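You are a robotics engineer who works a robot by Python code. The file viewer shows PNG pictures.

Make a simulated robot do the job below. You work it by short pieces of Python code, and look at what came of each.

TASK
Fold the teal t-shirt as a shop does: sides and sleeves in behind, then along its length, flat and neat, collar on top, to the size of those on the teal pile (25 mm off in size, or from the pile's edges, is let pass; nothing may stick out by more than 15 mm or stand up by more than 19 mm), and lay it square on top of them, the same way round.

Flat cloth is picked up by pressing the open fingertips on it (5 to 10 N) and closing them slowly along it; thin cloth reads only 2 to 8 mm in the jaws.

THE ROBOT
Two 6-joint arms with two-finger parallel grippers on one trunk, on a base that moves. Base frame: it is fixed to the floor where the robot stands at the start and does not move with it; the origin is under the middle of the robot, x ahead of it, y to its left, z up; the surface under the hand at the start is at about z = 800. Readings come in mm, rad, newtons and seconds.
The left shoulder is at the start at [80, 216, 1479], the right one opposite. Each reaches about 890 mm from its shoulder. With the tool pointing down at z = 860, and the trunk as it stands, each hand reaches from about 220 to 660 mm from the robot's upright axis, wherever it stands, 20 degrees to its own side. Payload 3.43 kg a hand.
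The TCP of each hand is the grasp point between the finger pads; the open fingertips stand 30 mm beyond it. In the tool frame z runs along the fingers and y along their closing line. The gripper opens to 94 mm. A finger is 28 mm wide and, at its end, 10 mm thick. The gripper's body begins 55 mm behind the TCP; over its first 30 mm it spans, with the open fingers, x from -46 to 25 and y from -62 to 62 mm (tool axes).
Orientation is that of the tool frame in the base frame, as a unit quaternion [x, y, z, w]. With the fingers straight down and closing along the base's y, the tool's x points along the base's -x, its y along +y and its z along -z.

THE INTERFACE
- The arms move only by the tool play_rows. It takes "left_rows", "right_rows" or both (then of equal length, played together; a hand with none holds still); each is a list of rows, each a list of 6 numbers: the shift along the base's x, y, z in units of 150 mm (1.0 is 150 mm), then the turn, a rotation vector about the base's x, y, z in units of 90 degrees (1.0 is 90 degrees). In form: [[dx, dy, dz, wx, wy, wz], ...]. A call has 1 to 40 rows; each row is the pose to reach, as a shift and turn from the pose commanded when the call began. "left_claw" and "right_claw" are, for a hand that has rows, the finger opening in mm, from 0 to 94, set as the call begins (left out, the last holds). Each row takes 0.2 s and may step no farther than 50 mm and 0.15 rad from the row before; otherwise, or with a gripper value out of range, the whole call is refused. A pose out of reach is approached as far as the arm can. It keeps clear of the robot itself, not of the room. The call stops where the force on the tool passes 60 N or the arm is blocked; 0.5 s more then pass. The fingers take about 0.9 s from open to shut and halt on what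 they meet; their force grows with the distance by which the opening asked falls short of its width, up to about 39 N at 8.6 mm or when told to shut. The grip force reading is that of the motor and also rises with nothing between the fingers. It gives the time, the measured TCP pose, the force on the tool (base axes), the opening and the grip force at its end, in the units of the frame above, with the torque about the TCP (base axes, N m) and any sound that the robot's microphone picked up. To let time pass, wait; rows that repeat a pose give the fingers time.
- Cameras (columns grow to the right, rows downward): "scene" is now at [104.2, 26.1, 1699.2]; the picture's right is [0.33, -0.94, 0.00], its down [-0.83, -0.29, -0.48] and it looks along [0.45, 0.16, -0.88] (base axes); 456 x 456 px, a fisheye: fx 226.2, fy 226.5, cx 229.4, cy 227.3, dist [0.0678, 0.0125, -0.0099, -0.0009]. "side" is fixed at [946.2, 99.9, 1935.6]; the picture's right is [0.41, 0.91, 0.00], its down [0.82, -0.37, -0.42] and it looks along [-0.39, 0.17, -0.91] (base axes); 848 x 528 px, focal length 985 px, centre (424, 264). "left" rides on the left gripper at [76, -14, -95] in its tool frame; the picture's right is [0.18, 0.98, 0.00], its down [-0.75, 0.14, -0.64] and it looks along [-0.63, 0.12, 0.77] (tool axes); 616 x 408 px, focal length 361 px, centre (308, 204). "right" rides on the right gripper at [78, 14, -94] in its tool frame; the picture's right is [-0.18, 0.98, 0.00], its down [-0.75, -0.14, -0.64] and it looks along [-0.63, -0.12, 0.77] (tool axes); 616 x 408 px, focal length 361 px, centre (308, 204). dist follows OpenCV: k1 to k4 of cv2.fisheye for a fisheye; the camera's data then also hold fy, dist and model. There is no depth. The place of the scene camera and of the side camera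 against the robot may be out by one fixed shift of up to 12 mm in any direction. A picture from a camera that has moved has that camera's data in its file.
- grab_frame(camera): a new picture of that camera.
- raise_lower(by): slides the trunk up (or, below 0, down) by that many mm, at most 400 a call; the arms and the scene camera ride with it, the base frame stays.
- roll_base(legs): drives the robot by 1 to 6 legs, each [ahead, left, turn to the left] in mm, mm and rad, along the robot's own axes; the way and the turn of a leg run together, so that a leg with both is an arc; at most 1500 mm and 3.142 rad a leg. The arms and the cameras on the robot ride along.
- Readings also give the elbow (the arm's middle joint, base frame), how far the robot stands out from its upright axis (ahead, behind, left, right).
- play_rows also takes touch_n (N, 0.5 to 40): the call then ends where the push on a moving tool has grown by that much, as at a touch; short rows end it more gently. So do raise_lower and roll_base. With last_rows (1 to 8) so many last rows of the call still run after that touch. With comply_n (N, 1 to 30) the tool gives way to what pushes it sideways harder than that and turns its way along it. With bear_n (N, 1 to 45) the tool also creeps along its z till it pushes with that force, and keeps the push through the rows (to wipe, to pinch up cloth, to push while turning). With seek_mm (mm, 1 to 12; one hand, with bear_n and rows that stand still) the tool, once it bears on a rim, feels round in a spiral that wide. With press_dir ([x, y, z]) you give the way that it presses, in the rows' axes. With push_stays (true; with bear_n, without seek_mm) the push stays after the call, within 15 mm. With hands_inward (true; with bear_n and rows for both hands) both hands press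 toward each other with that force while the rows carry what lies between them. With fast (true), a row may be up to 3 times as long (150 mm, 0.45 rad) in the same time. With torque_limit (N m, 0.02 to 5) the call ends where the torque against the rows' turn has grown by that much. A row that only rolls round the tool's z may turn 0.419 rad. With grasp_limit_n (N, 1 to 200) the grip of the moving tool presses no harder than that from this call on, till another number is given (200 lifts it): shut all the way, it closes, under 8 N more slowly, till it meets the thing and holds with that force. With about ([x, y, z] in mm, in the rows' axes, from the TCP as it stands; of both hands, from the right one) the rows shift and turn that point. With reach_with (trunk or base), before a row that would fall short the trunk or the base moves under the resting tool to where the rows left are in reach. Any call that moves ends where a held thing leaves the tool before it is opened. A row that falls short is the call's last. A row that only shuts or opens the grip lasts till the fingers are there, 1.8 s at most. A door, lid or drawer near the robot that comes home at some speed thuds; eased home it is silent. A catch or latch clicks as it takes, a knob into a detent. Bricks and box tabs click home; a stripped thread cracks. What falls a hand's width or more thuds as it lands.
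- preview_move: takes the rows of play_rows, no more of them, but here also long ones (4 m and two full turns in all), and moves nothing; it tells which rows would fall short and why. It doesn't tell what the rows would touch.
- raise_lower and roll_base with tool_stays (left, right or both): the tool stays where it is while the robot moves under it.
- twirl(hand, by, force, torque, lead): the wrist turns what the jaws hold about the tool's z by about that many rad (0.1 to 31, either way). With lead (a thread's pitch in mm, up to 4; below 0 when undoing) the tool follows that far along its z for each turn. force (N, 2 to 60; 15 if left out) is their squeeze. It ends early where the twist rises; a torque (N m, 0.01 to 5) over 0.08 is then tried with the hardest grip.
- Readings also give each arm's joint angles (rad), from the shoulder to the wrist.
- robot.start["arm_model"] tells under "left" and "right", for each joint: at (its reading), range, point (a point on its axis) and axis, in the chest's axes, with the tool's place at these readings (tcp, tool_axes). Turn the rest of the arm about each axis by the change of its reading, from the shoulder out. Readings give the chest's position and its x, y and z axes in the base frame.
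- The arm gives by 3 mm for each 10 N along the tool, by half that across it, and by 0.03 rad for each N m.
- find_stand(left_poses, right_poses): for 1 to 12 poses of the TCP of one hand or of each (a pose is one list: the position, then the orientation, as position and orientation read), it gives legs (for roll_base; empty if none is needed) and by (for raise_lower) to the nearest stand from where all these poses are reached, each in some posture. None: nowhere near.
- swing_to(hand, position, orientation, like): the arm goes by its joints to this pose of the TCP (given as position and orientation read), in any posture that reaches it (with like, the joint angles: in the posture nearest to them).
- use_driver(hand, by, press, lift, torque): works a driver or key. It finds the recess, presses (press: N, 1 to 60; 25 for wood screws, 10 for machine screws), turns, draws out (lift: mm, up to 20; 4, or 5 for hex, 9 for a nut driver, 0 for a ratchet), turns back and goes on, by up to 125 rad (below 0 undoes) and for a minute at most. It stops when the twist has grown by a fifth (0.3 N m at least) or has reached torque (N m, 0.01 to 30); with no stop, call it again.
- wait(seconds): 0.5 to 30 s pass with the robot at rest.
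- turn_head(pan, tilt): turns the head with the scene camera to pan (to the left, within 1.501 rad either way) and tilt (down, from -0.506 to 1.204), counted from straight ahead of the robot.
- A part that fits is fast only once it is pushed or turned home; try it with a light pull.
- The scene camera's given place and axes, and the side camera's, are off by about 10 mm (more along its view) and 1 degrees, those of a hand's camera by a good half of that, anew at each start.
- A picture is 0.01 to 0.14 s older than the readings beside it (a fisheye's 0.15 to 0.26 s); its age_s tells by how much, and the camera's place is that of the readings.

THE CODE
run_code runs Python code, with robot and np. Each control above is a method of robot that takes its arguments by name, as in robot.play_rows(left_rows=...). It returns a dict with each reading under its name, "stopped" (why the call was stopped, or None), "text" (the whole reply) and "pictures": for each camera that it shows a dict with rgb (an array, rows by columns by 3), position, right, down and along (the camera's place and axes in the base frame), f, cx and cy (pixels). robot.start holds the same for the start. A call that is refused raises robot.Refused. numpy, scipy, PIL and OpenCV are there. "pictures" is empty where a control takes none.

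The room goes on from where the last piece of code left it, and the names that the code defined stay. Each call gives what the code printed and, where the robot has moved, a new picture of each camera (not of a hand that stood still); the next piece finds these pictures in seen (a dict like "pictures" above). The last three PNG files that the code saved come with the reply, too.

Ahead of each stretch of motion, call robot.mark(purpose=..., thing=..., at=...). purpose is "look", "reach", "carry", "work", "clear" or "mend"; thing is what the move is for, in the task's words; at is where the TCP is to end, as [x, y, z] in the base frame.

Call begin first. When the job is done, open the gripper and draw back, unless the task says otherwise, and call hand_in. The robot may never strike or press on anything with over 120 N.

Request:
begin()

```text
The code runs in /workdir/runs/start0.
time: 0.0
left_position: [364.4, 434.1, 1011.5]
left_orientation: [0.0, 1.0, 0.0, 0.0]
left_ft_force: [0.0, 0.0, 0.0]
left_ft_torque: [0.0, 0.0, 0.0]
left_finger_gap: 94.0
left_grasp_force: 0.0
left_joint angles: [0.654, 0.047, 0.0, 1.951, 0.0, -1.998, -0.654]
left_elbow: [123.0, 249.0, 1119.0]
right_position: [527.1, 29.2, 1050.2]
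right_orientation: [0.0, 1.0, 0.0, 0.0]
right_ft_force: [0.0, 0.0, 0.0]
right_ft_torque: [0.0, 0.0, 0.0]
right_finger_gap: 94.0
right_grasp_force: 0.0
right_joint angles: [-0.501, 0.48, 0.0, 1.463, 0.0, -1.943, 0.501]
right_elbow: [255.0, -119.0, 1175.0]
trunk travel left (down, up): [-810.0, 30.0]
robot x, y, heading: [0.0, -0.4, -0.001]
stands out: [580.0, 330.0, 500.0, 310.0]
chest position: [0.3, 0.1, 1478.8]
chest axes: [[1.0, 0.0, -0.0002], [0.0, 1.0, -0.0001], [0.0002, 0.0001, 1.0]]
head pan, tilt: [0.339, 1.07]
at 0 s; pictures: scene, right, left, side
```

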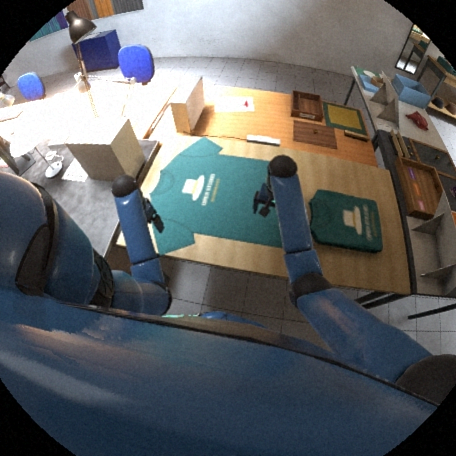

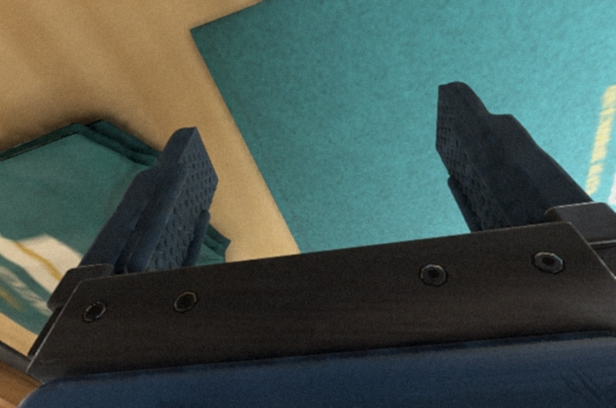

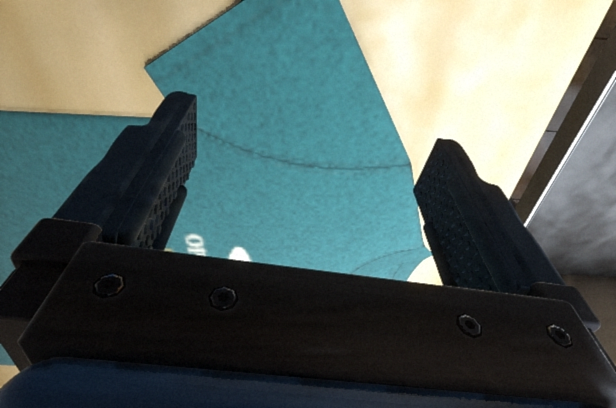

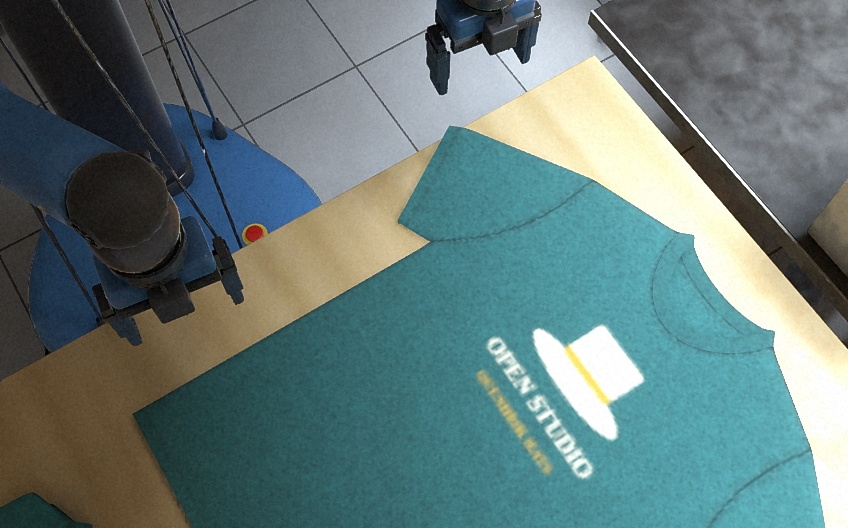

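```python
import cv2, os, json
from PIL import Image
st=robot.start
print(st.keys())
for k,v in st['pictures'].items():
    print(k,{a:(b if a!='rgb' else b.shape) for a,b in v.items()})
print(st['arm_model'])
print(st['text'])
im=st['pictures']['scene']['rgb']
Image.fromarray(im).resize((1368,1368),Image.LANCZOS).save('scene_big.png')
print(os.getcwd())
```

```text
dict_keys(['stopped', 'text', 'time', 'left_position', 'left_orientation', 'left_ft_force', 'left_ft_torque', 'left_finger_gap', 'left_grasp_force', 'left_joint angles', 'left_elbow', 'right_position', 'right_orientation', 'right_ft_force', 'right_ft_torque', 'right_finger_gap', 'right_grasp_force', 'right_joint angles', 'right_elbow', 'trunk travel left (down, up)', 'robot x, y, heading', 'stands out', 'chest position', 'chest axes', 'head pan, tilt', 'pictures', 'arm_model'])
scene {'position': array([ 104.2,   26.1, 1699.2]), 'right': array([ 0.3315, -0.9435,  0.    ]), 'down': array([-0.8275, -0.2908, -0.4803]), 'along': array([ 0.4532,  0.1592, -0.8771]), 'f': 226.2, 'cx': 229.4, 'cy': 227.3, 'fy': 226.5, 'dist': array([ 0.0678,  0.0125, -0.0099, -0.0009]), 'model': 'fisheye', 'age_s': 0.206, 'rgb': (456, 456, 3)}
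right {'position': array([ 449.4,   43.7, 1144.1]), 'right': array([ 0.1823,  0.9833, -0.001 ]), 'down': array([ 0.7541, -0.1392,  0.6419]), 'along': array([ 0.631 , -0.1178, -0.7668]), 'f': 361.3, 'cx': 308.0, 'cy': 204.0, 'age_s': 0.051, 'rgb': (408, 616, 3)}
left {'position': array([ 289. ,  420.9, 1106.8]), 'right': array([-1.865e-01,  9.824e-01, -7.000e-04]), 'down': array([0.7542, 0.1437, 0.6407]), 'along': array([ 0.6295,  0.119 , -0.7679]), 'f': 361.3, 'cx': 308.0, 'cy': 204.0, 'age_s': 0.025, 'rgb': (408, 616, 3)}
side {'position': array([ 946.2,   99.9, 1935.6]), 'right': array([0.413 , 0.9107, 0.    ]), 'down': array([ 0.825 , -0.3742, -0.4234]), 'along': array([-0.3856,  0.1749, -0.9059]), 'f': 985.3, 'cx': 424.0, 'cy': 264.0, 'age_s': 0.032, 'rgb': (528, 848, 3)}
{'left': {'at': [0.6552, 0.04747, 0.0, 1.9511, 0.0, -1.9991, -0.65467], 'range': [[-1.8675, 1.8675], [-1.15192, 2.16421], [0.0, 0.0], [0.03491, 2.56563], [-2.86234, 2.86234], [-2.00713, 2.00713], [-3.00197, 3.00197]], 'point': [[79.7, 215.5, 102.1], [79.7, 215.5, 0.2], [83.8, 218.6, -108.4], [122.7, 248.5, -360.0], [208.2, 314.2, -351.5], [364.0, 434.0, -261.8], [364.0, 433.9, -331.8]], 'axis': [[-0.0002, -0.0001, 1.0], [0.6094, -0.7929, 0.0001], [0.0, 0.0, 0.0], [0.6094, -0.7929, 0.0001], [-0.7213, -0.5544, -0.4152], [0.6094, -0.7929, 0.0001], [0.0001, 0.0002, 1.0]], 'slides': [False, False, False, False, False, False, False], 'tcp': [364.0, 433.9, -466.8], 'tool_axes': [[-1.0, -0.0005, 0.0001], [-0.0005, 1.0, -0.0002], [-0.0001, -0.0002, -1.0]]}, 'right': {'at': [-0.50126, 0.47962, 0.0, 1.46328, -0.00052, -1.94238, 0.50108], 'range': [[-1.8675, 1.8675], [-1.15192, 2.16421], [0.0, 0.0], [0.03491, 2.56563], [-2.86234, 2.86234], [-2.00713, 2.00713], [-3.00197, 3.00197]], 'point': [[79.7, -215.8, 102.1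], [79.7, -215.8, 0.2], [123.7, -191.7, -96.2], [255.2, -119.6, -304.2], [350.1, -67.7, -301.7], [526.5, 29.0, -223.1], [526.5, 29.0, -293.1]], 'axis': [[0.0002, 0.0001, -1.0], [0.4805, -0.877, 0.0], [0.0, 0.0, 0.0], [0.4805, -0.877, 0.0], [0.8169, 0.4475, 0.3639], [0.4803, -0.8771, 0.0005], [0.001, 0.0, -1.0]], 'slides': [False, False, False, False, False, False, False], 'tcp': [526.7, 29.0, -428.1], 'tool_axes': [[-1.0, 0.0001, -0.001], [0.0001, 1.0, 0.0], [0.001, 0.0, -1.0]]}}
time: 0.0
left_position: [364.4, 434.1, 1011.5]
left_orientation: [0.0, 1.0, 0.0, 0.0]
left_ft_force: [0.0, 0.0, 0.0]
left_ft_torque: [0.0, 0.0, 0.0]
left_finger_gap: 94.0
left_grasp_force: 0.0
left_joint angles: [0.654, 0.047, 0.0, 1.951, 0.0, -1.998, -0.654]
left_elbow: [123.0, 249.0, 1119.0]
right_position: [527.1, 29.2, 1050.2]
right_orientation: [0.0, 1.0, 0.0, 0.0]
right_ft_force: [0.0, 0.0, 0.0]
right_ft_torque: [0.0, 0.0, 0.0]
right_finger_gap: 94.0
right_grasp_force: 0.0
right_joint angles: [-0.501, 0.48, 0.0, 1.463, 0.0, -1.943, 0.501]
right_elbow: [255.0, -119.0, 1175.0]
trunk travel left (down, up): [-810.0, 30.0]
robot x, y, heading: [0.0, -0.4, -0.001]
stands out: [580.0, 330.0, 500.0, 310.0]
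chest position: [0.3, 0.1, 1478.8]
chest axes: [[1.0, 0.0, -0.0002], [0.0, 1.0, -0.0001], [0.0002, 0.0001, 1.0]]
head pan, tilt: [0.339, 1.07]
/workdir/runs/start0
at 0 s; pictures: scene_big.png
```

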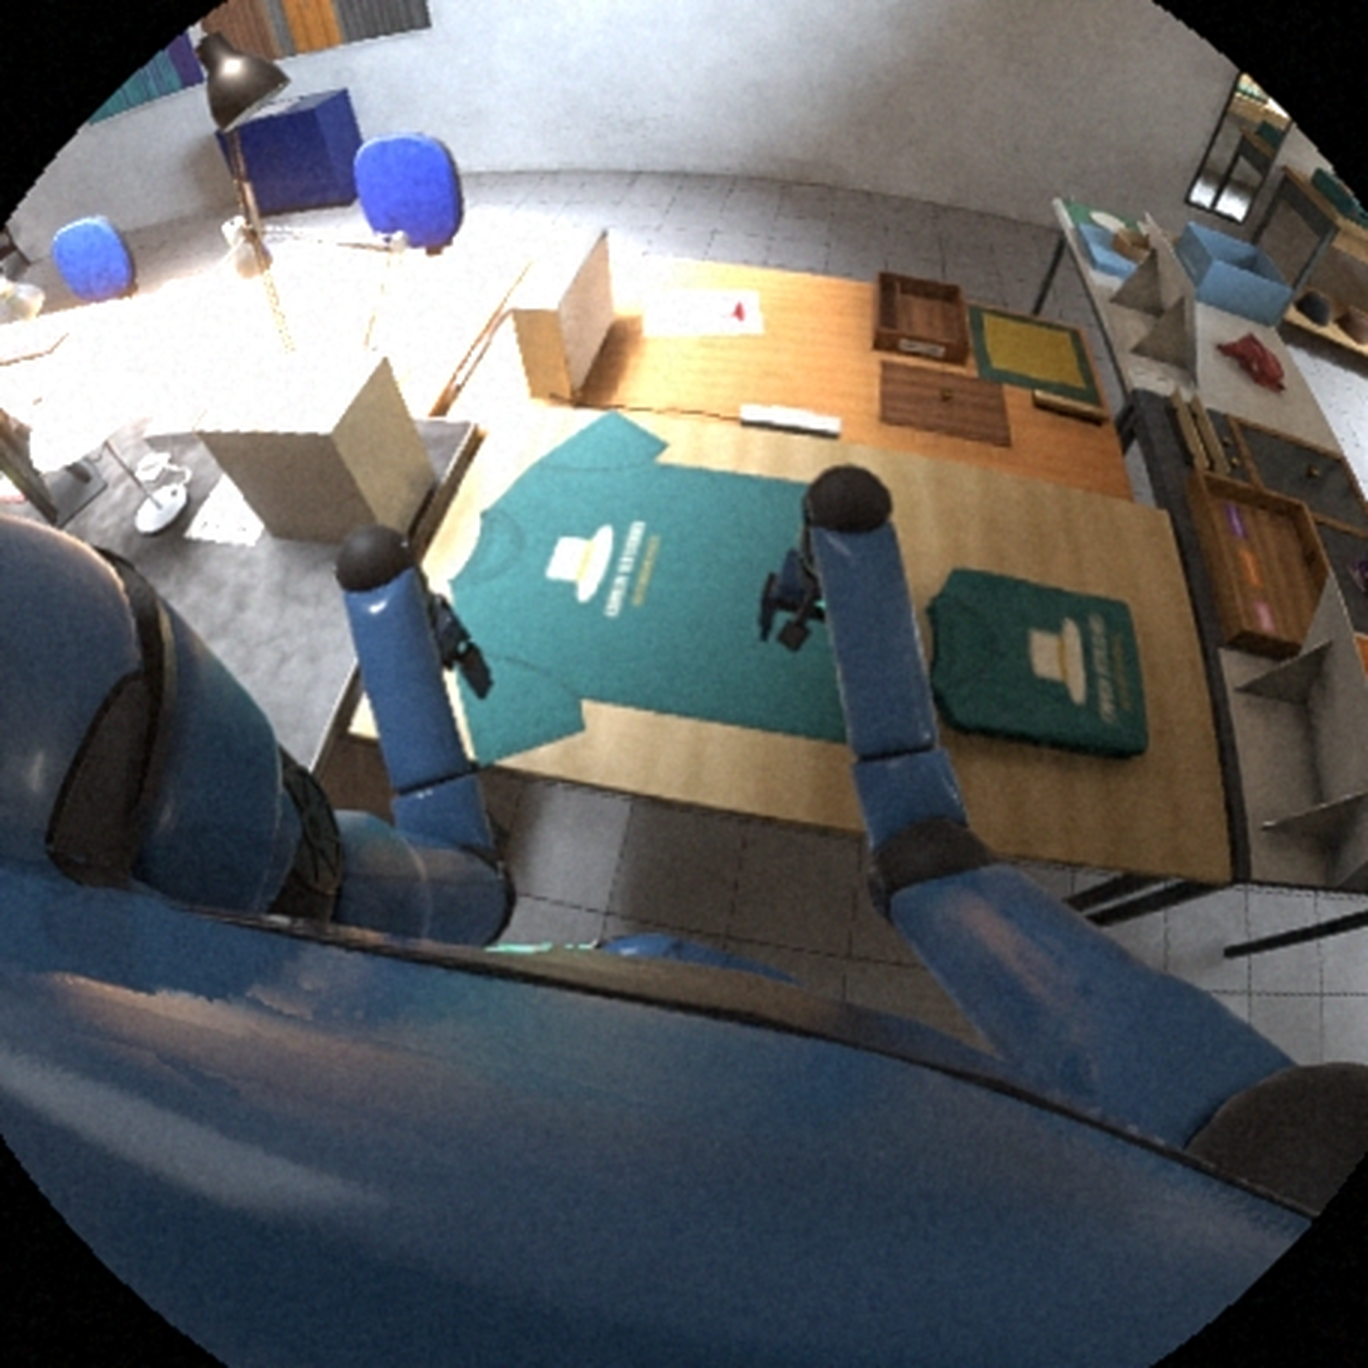

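```python
def proj(c,P):
    P=np.asarray(P,float); d=P-c['position']
    x=d@c['right']; y=d@c['down']; z=d@c['along']
    if c.get('model')=='fisheye':
        r=np.hypot(x,y)+1e-9; th=np.arctan2(r,z); k=c['dist']
        td=th*(1+k[0]*th**2+k[1]*th**4+k[2]*th**6+k[3]*th**8)
        return np.stack([c['f']*td*x/r+c['cx'], c['fy']*td*y/r+c['cy']],-1)
    z=np.where(z<1,1e-6,z)
    return np.stack([c['f']*x/z+c['cx'], c['f']*y/z+c['cy']],-1)
def ray(c,u,v):
    if c.get('model')=='fisheye':
        a=(u-c['cx'])/c['f']; b=(v-c['cy'])/c['fy']; td=np.hypot(a,b); th=td; k=c['dist']
        for i in range(20): th=td/(1+k[0]*th**2+k[1]*th**4+k[2]*th**6+k[3]*th**8)
        d=np.sin(th)*(a*c['right']+b*c['down'])/td+np.cos(th)*c['along']
    else:
        d=(u-c['cx'])/c['f']*c['right']+(v-c['cy'])/c['f']*c['down']+c['along']
    return d/np.linalg.norm(d)
def hit(c,u,v,z=800):
    d=ray(c,u,v); return c['position']+d*(z-c['position'][2])/d[2]
def ortho(c,z=800,x0=150,x1=1200,y0=-700,y1=900,s=1.0,grid=100,fn=None,gain=1.0):
    # up = +x, left = +y
    xs=np.arange(x1,x0,-1/s); ys=np.arange(y1,y0,-1/s)
    X,Y=np.meshgrid(xs,ys,indexing='ij')
    uv=proj(c,np.stack([X,Y,np.full_like(X,z)],-1)).astype(np.float32)
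    o=cv2.remap(np.ascontiguousarray(c['rgb']),uv[...,0],uv[...,1],cv2.INTER_CUBIC)
    if gain!=1: o=np.clip(o.astype(float)*gain,0,255).astype(np.uint8)
    if grid:
        ov=o.copy()
        for x in range(int(np.ceil(x0/grid))*grid,int(x1),grid):
            r=int(round((x1-x)*s)); cv2.line(ov,(0,r),(o.shape[1],r),(255,0,0),1); cv2.putText(o,str(x),(2,r-2),0,0.45,(255,255,0),1);cv2.putText(ov,str(x),(2,r-2),0,0.45,(255,255,0),1)
        for y in range(int(np.ceil(y0/grid))*grid,int(y1),grid):
            q=int(round((y1-y)*s)); cv2.line(ov,(q,0),(q,o.shape[0]),(255,0,0),1); cv2.putText(o,str(y),(q+2,12),0,0.45,(255,255,0),1);cv2.putText(ov,str(y),(q+2,12),0,0.45,(255,255,0),1)
        o=cv2.addWeighted(o,0.6,ov,0.4,0)
    if fn: Image.fromarray(o).save(fn)
    return o
P0=st['pictures']
ortho(P0['scene'],fn='o_scene.png',s=0.9);ortho(P0['side'],fn='o_side.png',s=0.9)
a=ortho(P0['left'],s=0.9);b=ortho(P0['right'],s=0.9)
b[:,:600]=a[:,:600]
Image.fromarray(b).save('o_hand.png')
```

```text
at 0 s; pictures: o_scene.png, o_side.png, o_hand.png
```

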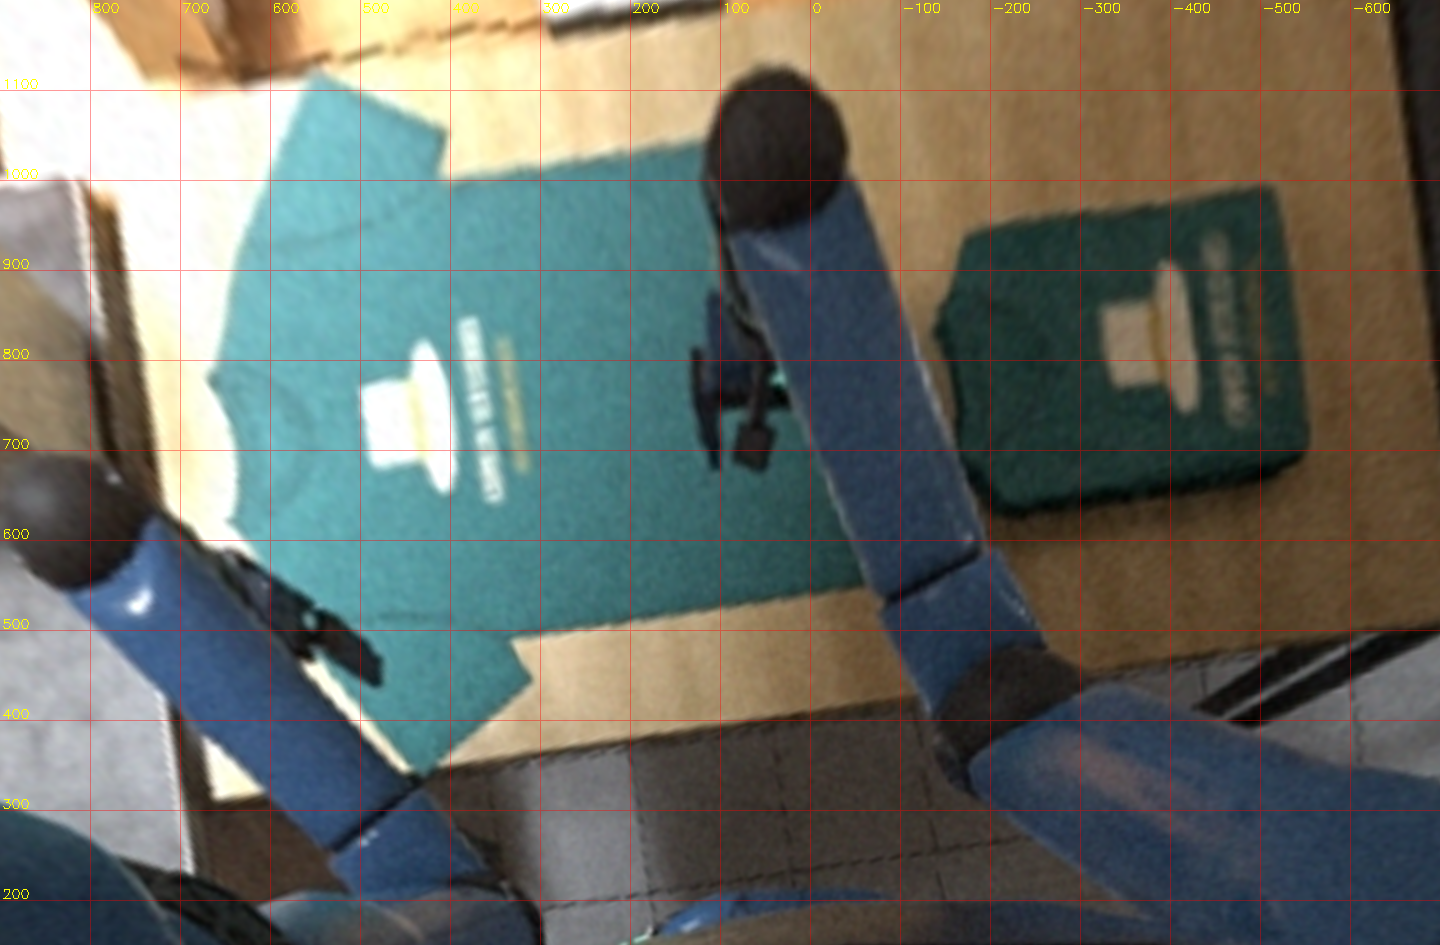

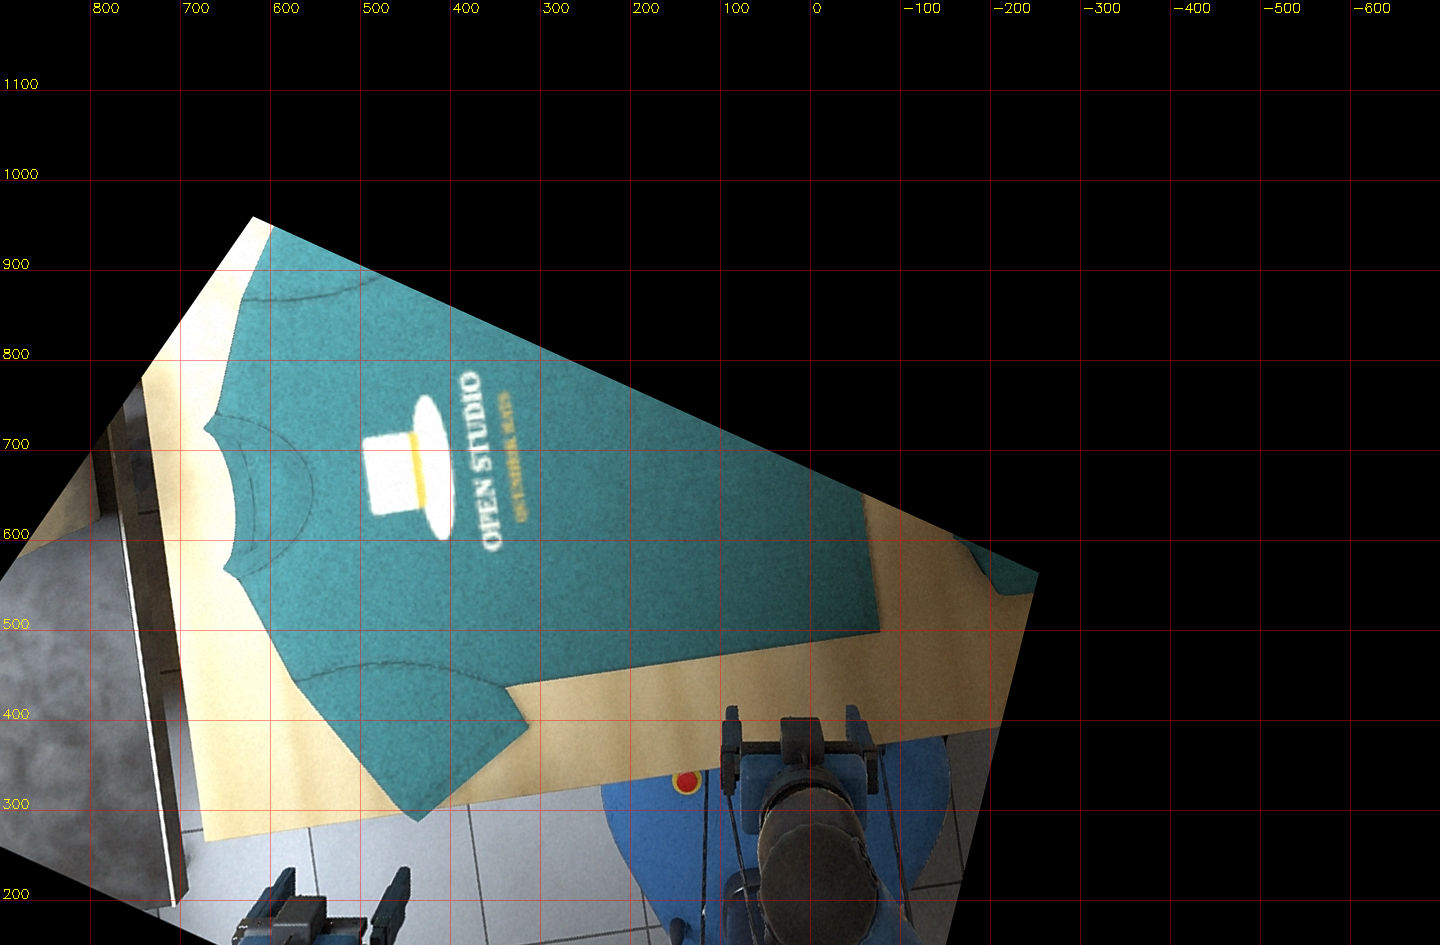

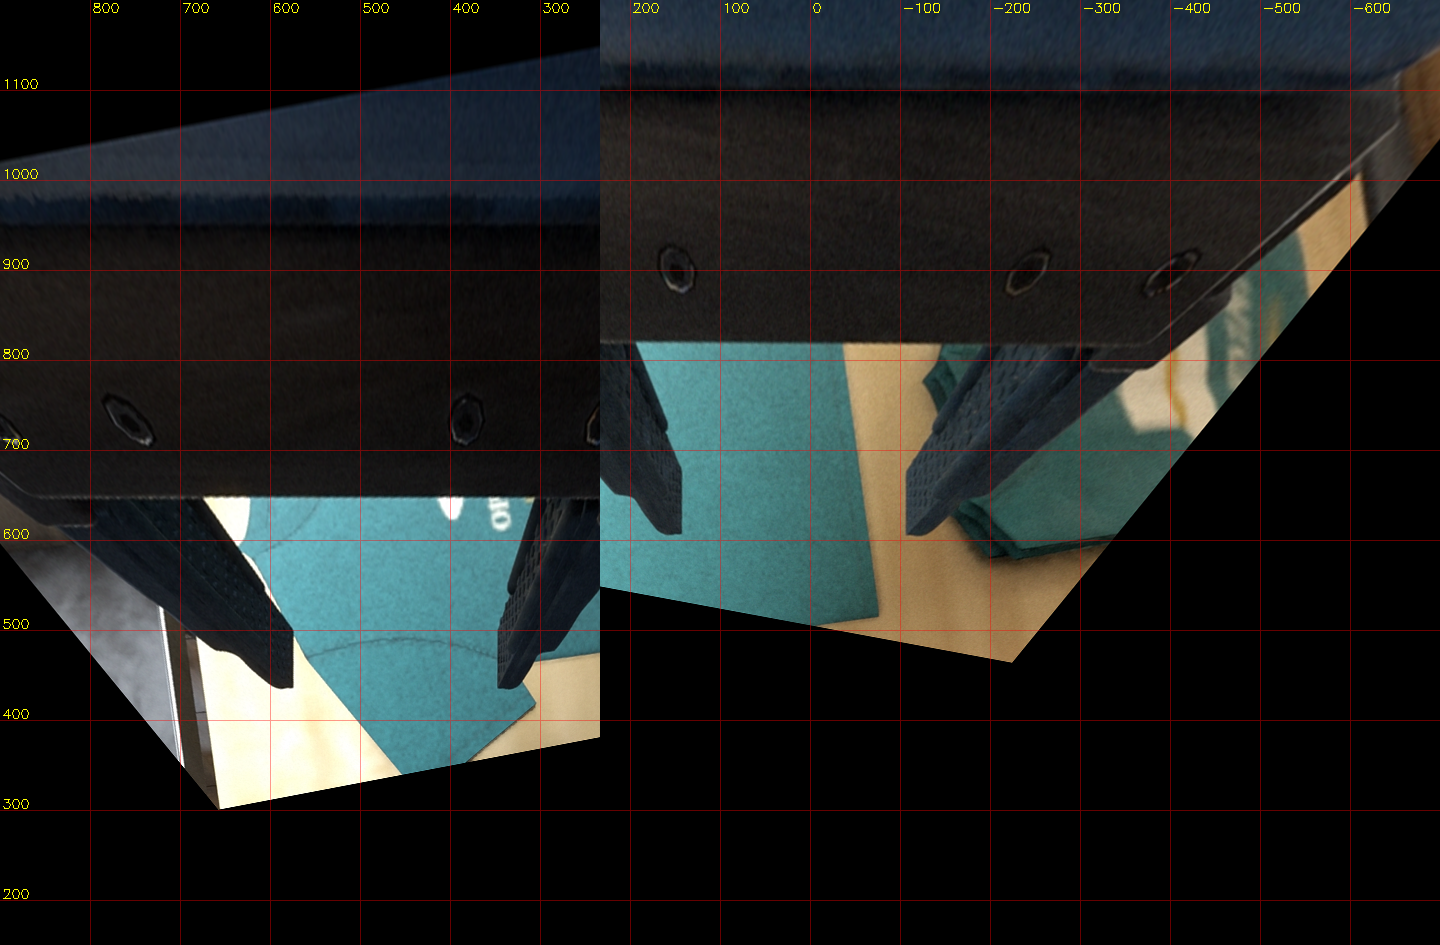

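```python
def zoom(c,u0,v0,u1,v1,k=4,fn=None,step=10,gamma=1.0,pts=None):
    im=c['rgb'] if isinstance(c,dict) else c
    o=np.array(Image.fromarray(im[v0:v1,u0:u1]).resize(((u1-u0)*k,(v1-v0)*k),Image.BICUBIC))
    if gamma!=1: o=(255*(o/255.)**gamma).astype(np.uint8)
    o=np.ascontiguousarray(o)
    for u in range((u0//step+1)*step,u1,step):
        q=int((u-u0+.5)*k); cv2.line(o,(q,0),(q,6),(255,0,0),1)
        if u%(2*step)==0: cv2.putText(o,str(u),(q-12,18),0,0.4,(255,255,0),1)
    for v in range((v0//step+1)*step,v1,step):
        q=int((v-v0+.5)*k); cv2.line(o,(0,q),(6,q),(255,0,0),1)
        if v%(2*step)==0: cv2.putText(o,str(v),(8,q+4),0,0.4,(255,255,0),1)
    if pts is not None:
        for p in pts: cv2.drawMarker(o,(int((p[0]-u0+.5)*k),int((p[1]-v0+.5)*k)),(255,0,0),cv2.MARKER_CROSS,9,1)
    if fn: Image.fromarray(o).save(fn)
    return o
zoom(P0['scene'],105,125,420,300,5,'z1.png',gamma=0.8)
zoom(P0['side'],0,0,848,528,2,'z2.png',step=20,gamma=0.8)
zoom(P0['right'],0,0,616,408,2,'z3.png',step=20,gamma=0.7)
```

```text
at 0 s; pictures: z1.png, z2.png, z3.png
```

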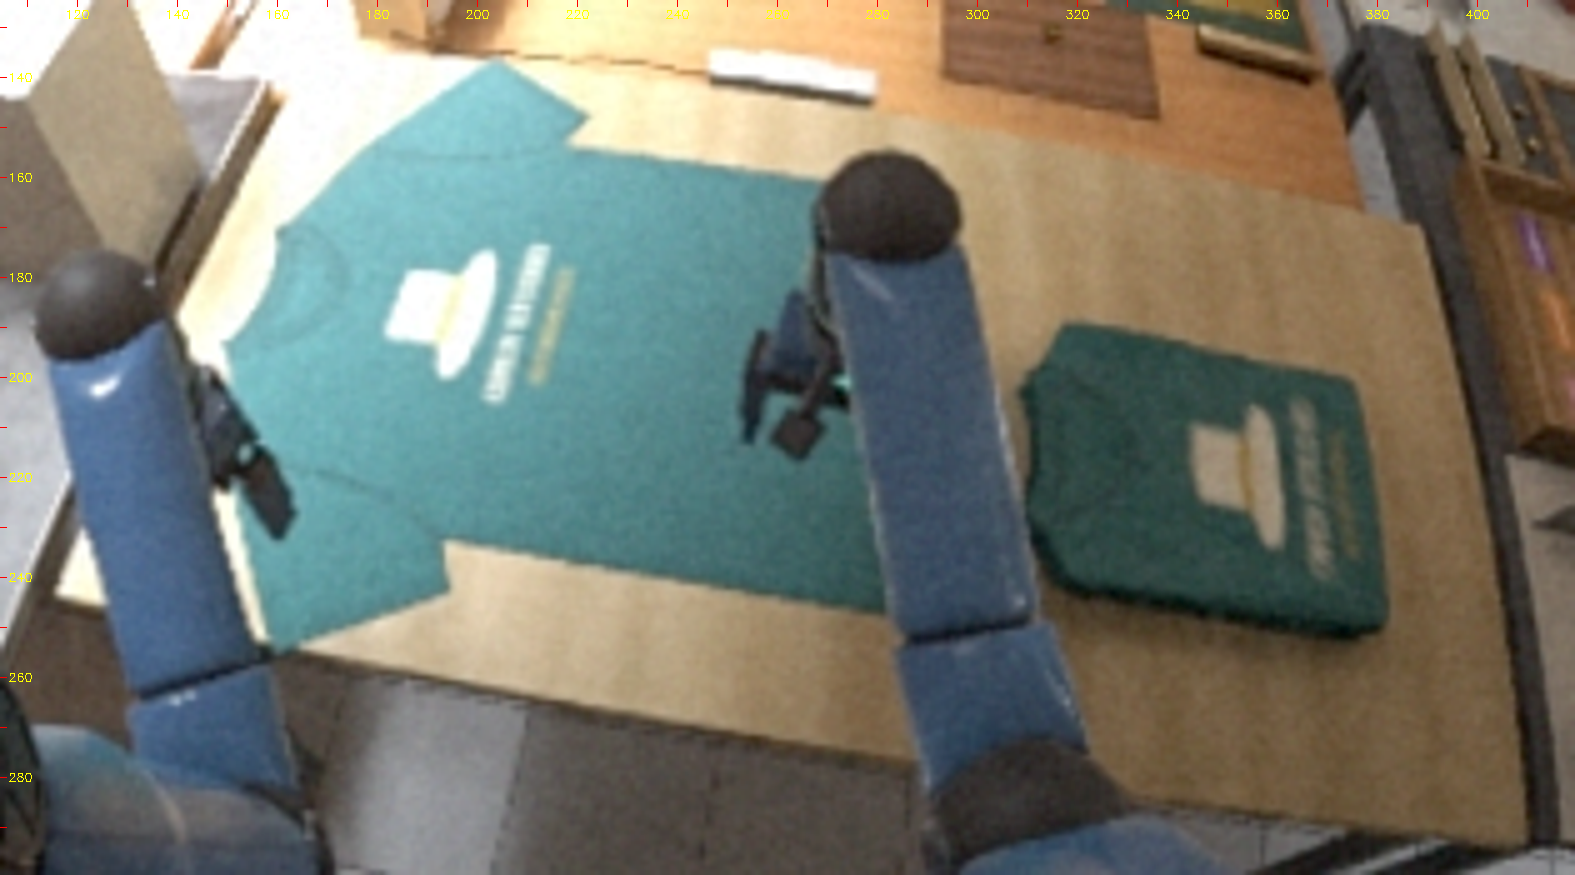

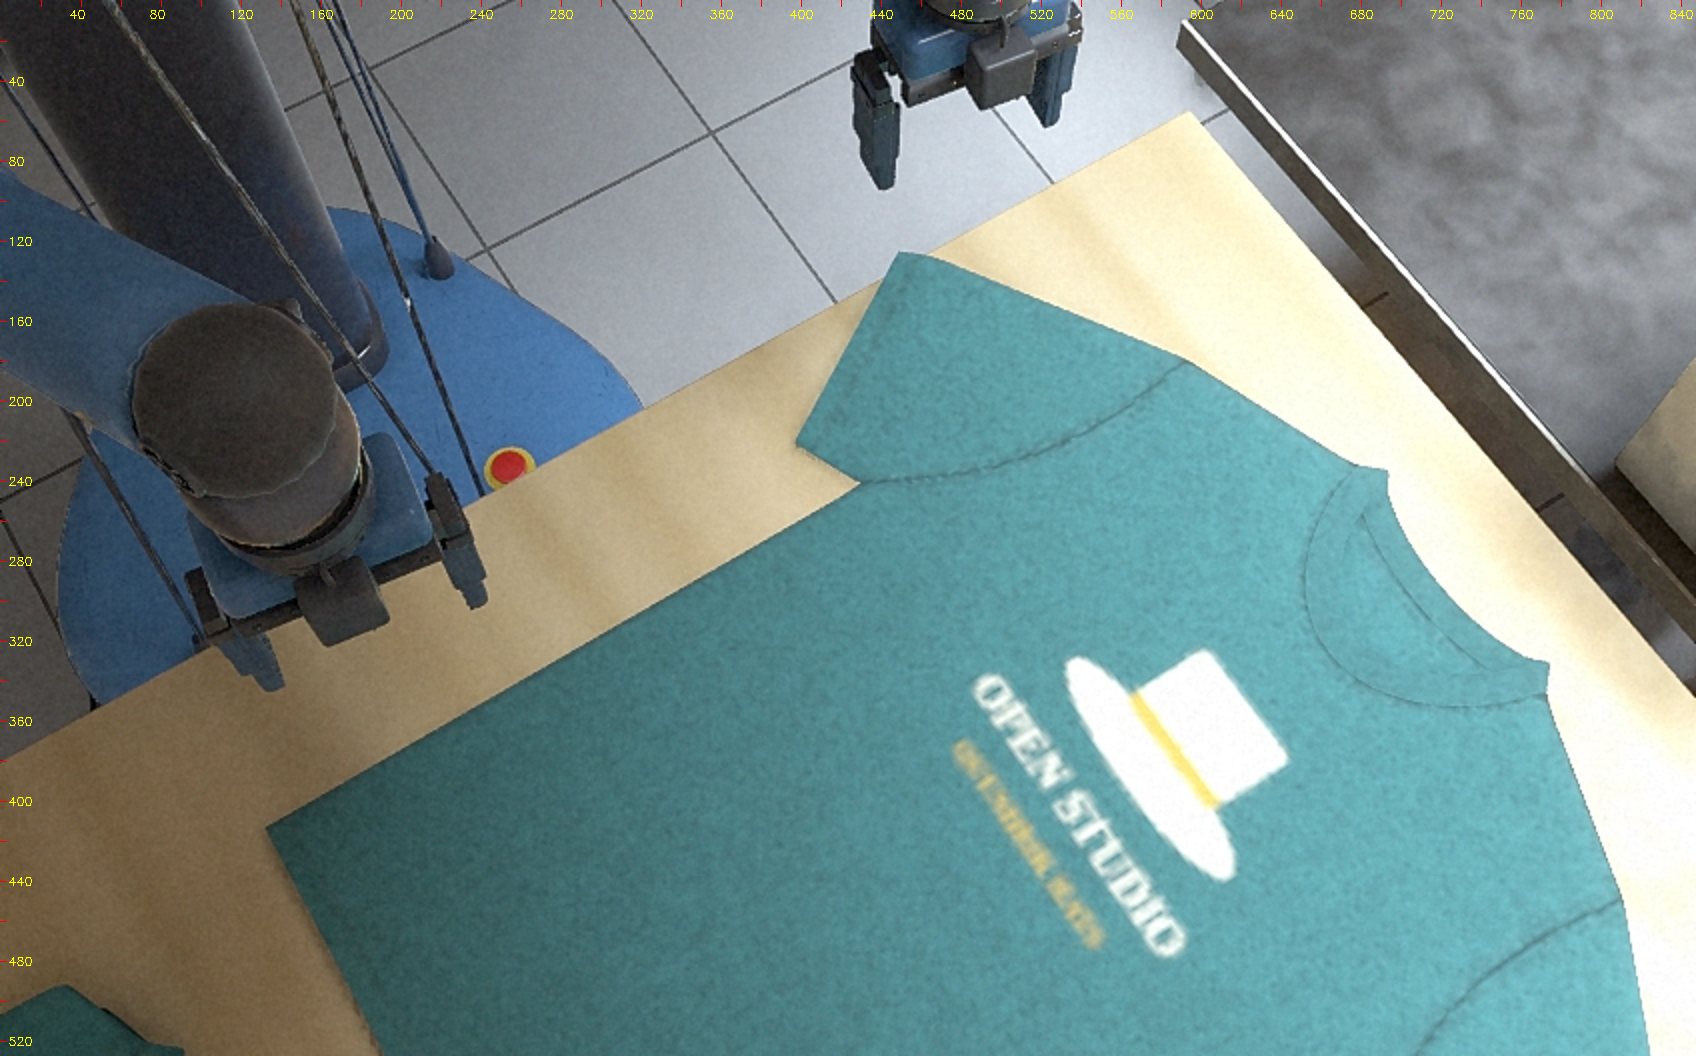

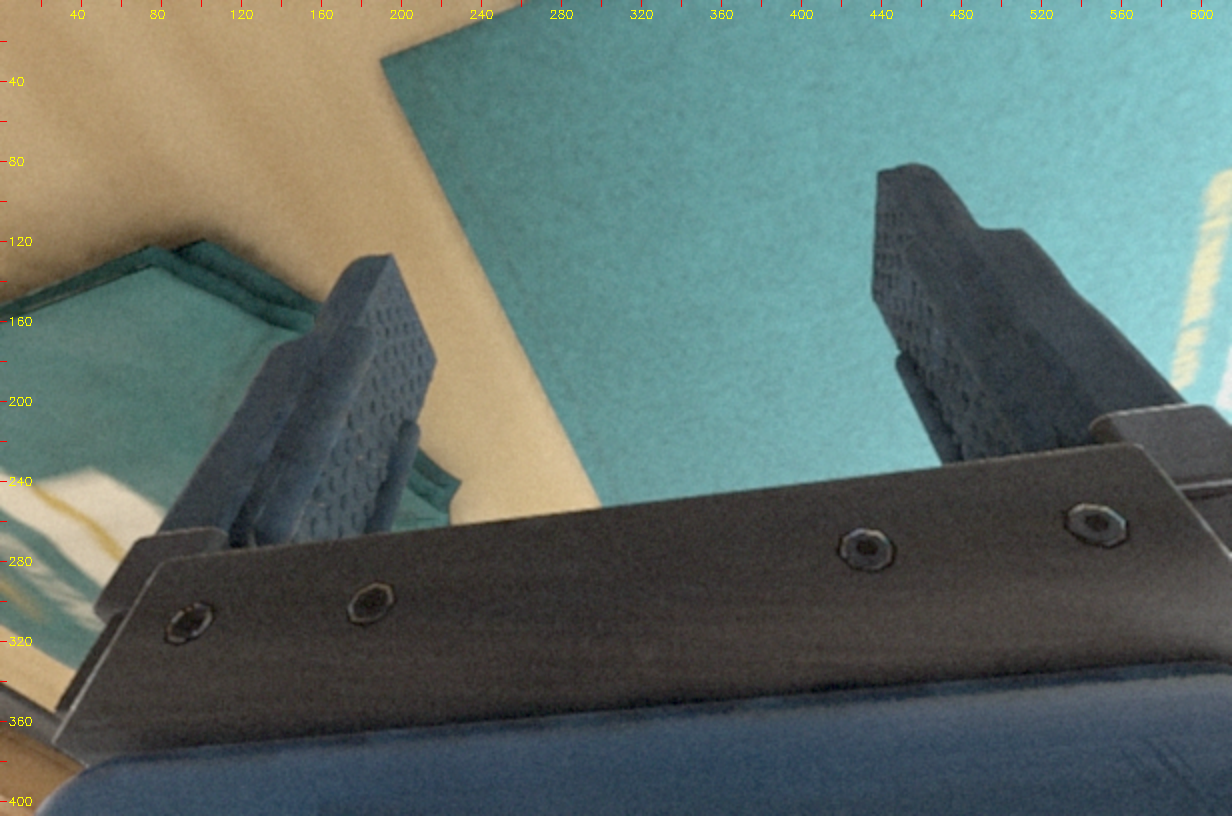

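```python
from scipy.spatial.transform import Rotation as Rot
from scipy.optimize import least_squares
def tool(r,h):
    return np.array(r[h+'_position'],float), Rot.from_quat(r[h+'_orientation']).as_matrix()
def corr(c,p):
    # p: 6 params, in camera axes (shift mm, rot rad)
    R=np.stack([c['right'],c['down'],c['along']],1)
    U,_,Vt=np.linalg.svd(R); R=U@Vt
    R2=R@Rot.from_rotvec(p[3:]).as_matrix()
    d=dict(c); d['position']=c['position']+R@p[:3]; d['right'],d['down'],d['along']=R2.T
    return d
pts=[]
for h in ['left','right']:
    p,R=tool(st,h)
    T=[p+R@np.array([x,y,30]) for x in (-14,14) for y in (-47,47)]
    pts.append(proj(P0[h],np.array(T)))
    print(h,pts[-1])
zoom(P0['left'],0,0,616,408,2,'z1.png',step=20,gamma=0.7,pts=pts[0])
zoom(P0['right'],0,0,616,408,2,'z2.png',step=20,gamma=0.7,pts=pts[1])
```

```text
left [[186.83780285 160.90064611]
 [404.29996997 194.48771931]
 [184.93560911  96.78408238]
 [429.53419461 139.58882971]]
right [[209.54327505 199.89394893]
 [426.29477929 167.86910791]
 [184.38458229 145.82905925]
 [428.16588648 104.94023012]]
at 0 s; pictures: z1.png, z2.png
```

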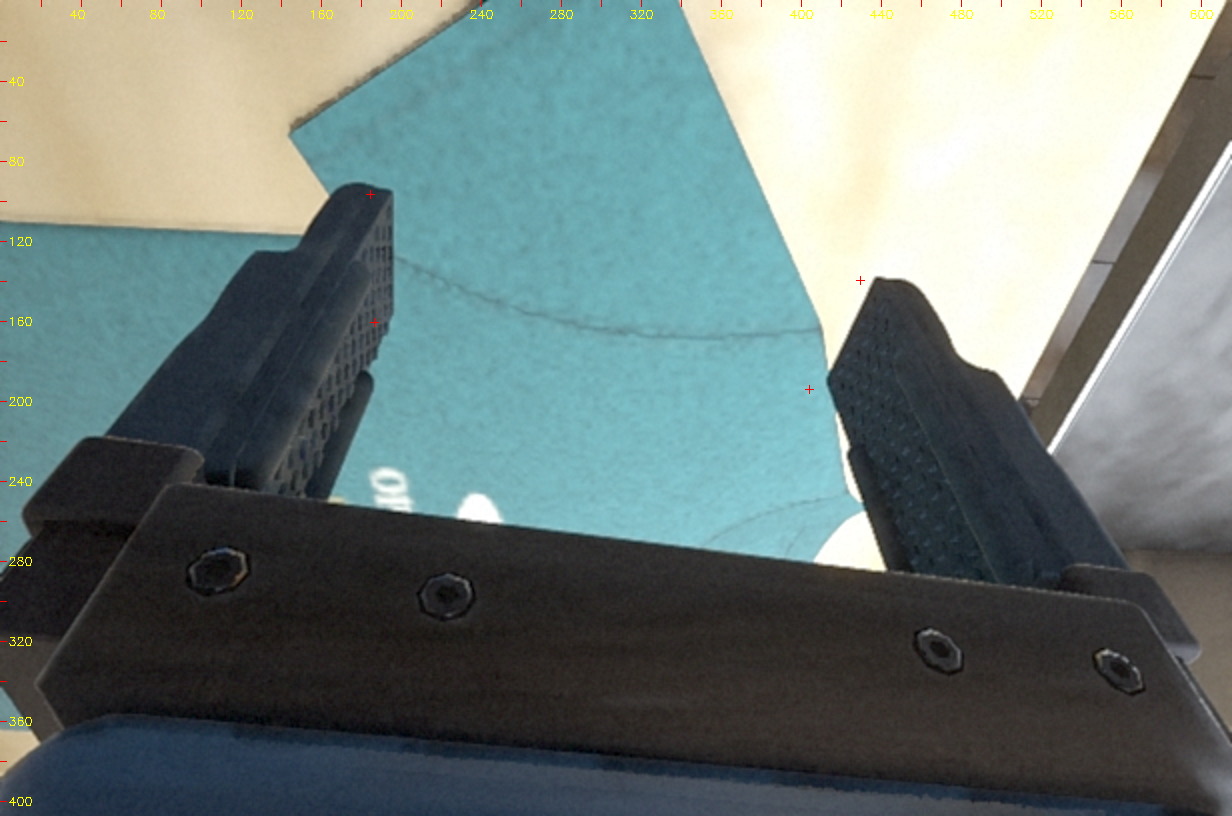

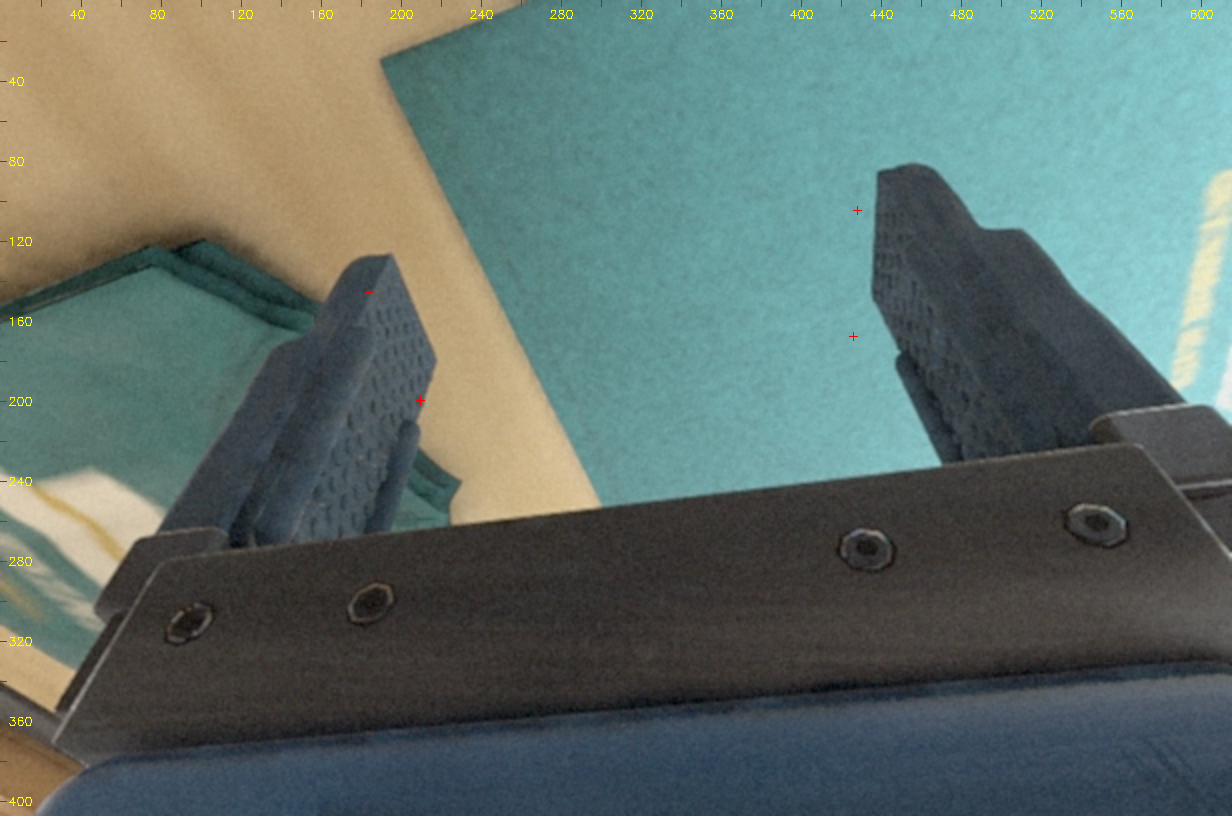

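```python
obs=[]  # (camname, cam, pointname or 3D array, uv, sigma)
def sc(X,Y): return (105+X/5-.5,125+Y/5-.5)
def h2(X,Y): return (X/2-.5,Y/2-.5)
for n,xy in dict(armpitN=(445,540),slvlowN=(450,591),colN=(225,343),colF=(276,232),hatN=(385,338),hatF=(404,270),brimN=(447,380),brimF=(490,250),tabNL=(54,597),slvtipF=(499,58),slvlowF=(589,117),armpitF=(568,147),shF=(371,148),tabNR=(1529,848),tabFR=(1421,226)).items():
    obs.append(('scene',P0['scene'],n,sc(*xy),0.6))
for n,xy in dict(armpitN=(861,483),slvlowN=(796,443),slvtipN=(899,252),shN=(1190,360),colN=(1388,470),colF=(1550,662),hatN=(1207,649),hatF=(1290,762),brimN=(1072,658),brimF=(1229,879),tabNL=(1189,111),shF=(1622,899),hemN=(266,828)).items():
    obs.append(('side',P0['side'],n,h2(*xy),1.0))
for n,xy in dict(slvlowN=(289,133),shN=(822,329),brimN=(478,493)).items():
    obs.append(('left',P0['left'],n,h2(*xy),1.5))
obs.append(('right',P0['right'],'hemN',h2(381,60),1.0))
pl,Rl=tool(st,'left'); pr,Rr=tool(st,'right')
for (x,y),a,b in zip([(-14,-47),(-14,47),(14,-47),(14,47)],[(393,318),(827,380),(392,190),(876,277)],[(437,360),(873,297),(391,255),(877,172)]):
    obs.append(('left',P0['left'],pl+Rl@np.array([x,y,30]),h2(*a),1.5))
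    obs.append(('right',P0['right'],pr+Rr@np.array([x,y,30]),h2(*b),1.5))
obs+= [('side',P0['side'],pr+Rr@np.array([-8,51,30]),h2(478,605),3),('side',P0['side'],pr+Rr@np.array([-8,-51,30]),h2(273,688),3),
       ('side',P0['side'],pl+Rl@np.array([-8,-51,30]),h2(884,187),3),('side',P0['side'],pl+Rl@np.array([-8,51,30]),h2(1049,125),3),
       ('scene',P0['scene'],pr+Rr@np.array([10,51,30]),sc(748,443),1.2),('scene',P0['scene'],pl+Rl@np.array([8,-51,30]),sc(283,537),1.2)]
CN=['scene','side','left','right']
def BA(obs,zprior=(800,10),free=(),verbose=True):
    names=sorted({o[2] for o in obs if isinstance(o[2],str)})
    x0=[0]*24+[zprior[0]]
    for n in names:
        o=[o for o in obs if isinstance(o[2],str) and o[2]==n][0]
        x0+=list(hit(o[1],*o[3]))
    def res(x):
        r=[]
        for cn,c,n,uv,s in obs:
            i=CN.index(cn); P=x[25+3*names.index(n):28+3*names.index(n)] if isinstance(n,str) else n
            r+=list((proj(corr(c,x[6*i:6*i+6]),P)-uv)/s)
        for i,cn in enumerate(CN):
            sp,sr=(10,0.015) if i<2 else (5,0.009)
            r+=list(x[6*i:6*i+3]/np.array([sp,sp,sp*1.5]))+list(x[6*i+3:6*i+6]/sr)
        r.append((x[24]-zprior[0])/zprior[1])
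        for j,n in enumerate(names):
            if n.startswith('p_'): r.append((x[27+3*j]-840)/50)
            else: r.append((x[27+3*j]-x[24]-(0 if n.startswith('tab') else 2))/0.5)
        return np.array(r)
    s=least_squares(res,np.array(x0,float),x_scale='jac')
    x=s.x
    CP={cn:x[6*i:6*i+6] for i,cn in enumerate(CN)}
    PT={n:x[25+3*j:28+3*j] for j,n in enumerate(names)}
    if verbose:
        np.set_printoptions(precision=3,suppress=True)
        print('cost',s.cost,'z',x[24]); print(CP)
        for n in PT: print(n,PT[n].round(1))
        rr=s.fun[:2*len(obs)].reshape(-1,2)
        for o,e in zip(obs,rr):
            if np.abs(e).max()>1.5: print('res',o[0],o[2],e)
    return CP,PT,x[24]
CP,PT,ZT=BA(obs)
def cc(pics,n): return corr(pics[n],CP[n])
ortho(cc(P0,'scene'),z=ZT,fn='o_scene.png',s=0.9);
```

```text
cost 21.919023785993804 z 803.6002775073154
{'scene': array([ 2.821,  4.868,  5.31 , -0.018, -0.008,  0.008]), 'side': array([ 0.288,  8.029,  8.355, -0.011, -0.001,  0.002]), 'left': array([-3.607,  0.674, -1.342, -0.005, -0.   ,  0.001]), 'right': array([-3.062,  7.628, -1.046, -0.002, -0.005, -0.004])}
armpitF [950.9 394.2 805.6]
armpitN [461.6 327.  805.6]
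brimF [780.  414.9 805.7]
brimN [621.  394.2 805.6]
colF [743.2 655.8 805.6]
colN [591.4 633.4 805.6]
hatF [732.6 483.1 805.6]
hatN [649.5 471.9 805.6]
hemN [520.6 -81.7 805.6]
shF [883.8 613.6 805.6]
shN [469.5 557.1 805.6]
slvlowF [1004.1  389.   805.6]
slvlowN [418.4 302.4 805.6]
slvtipF [1070.6  528.3  805.6]
slvtipN [316.4 421.4 805.6]
tabFR [1228.6 -605.4  803.6]
tabNL [293.4 653.3 803.5]
tabNR [ 481.7 -710.7  803.6]
res scene hatF [2.539 0.715]
res scene shF [-1.856  0.011]
at 0 s; pictures: o_scene.png
```

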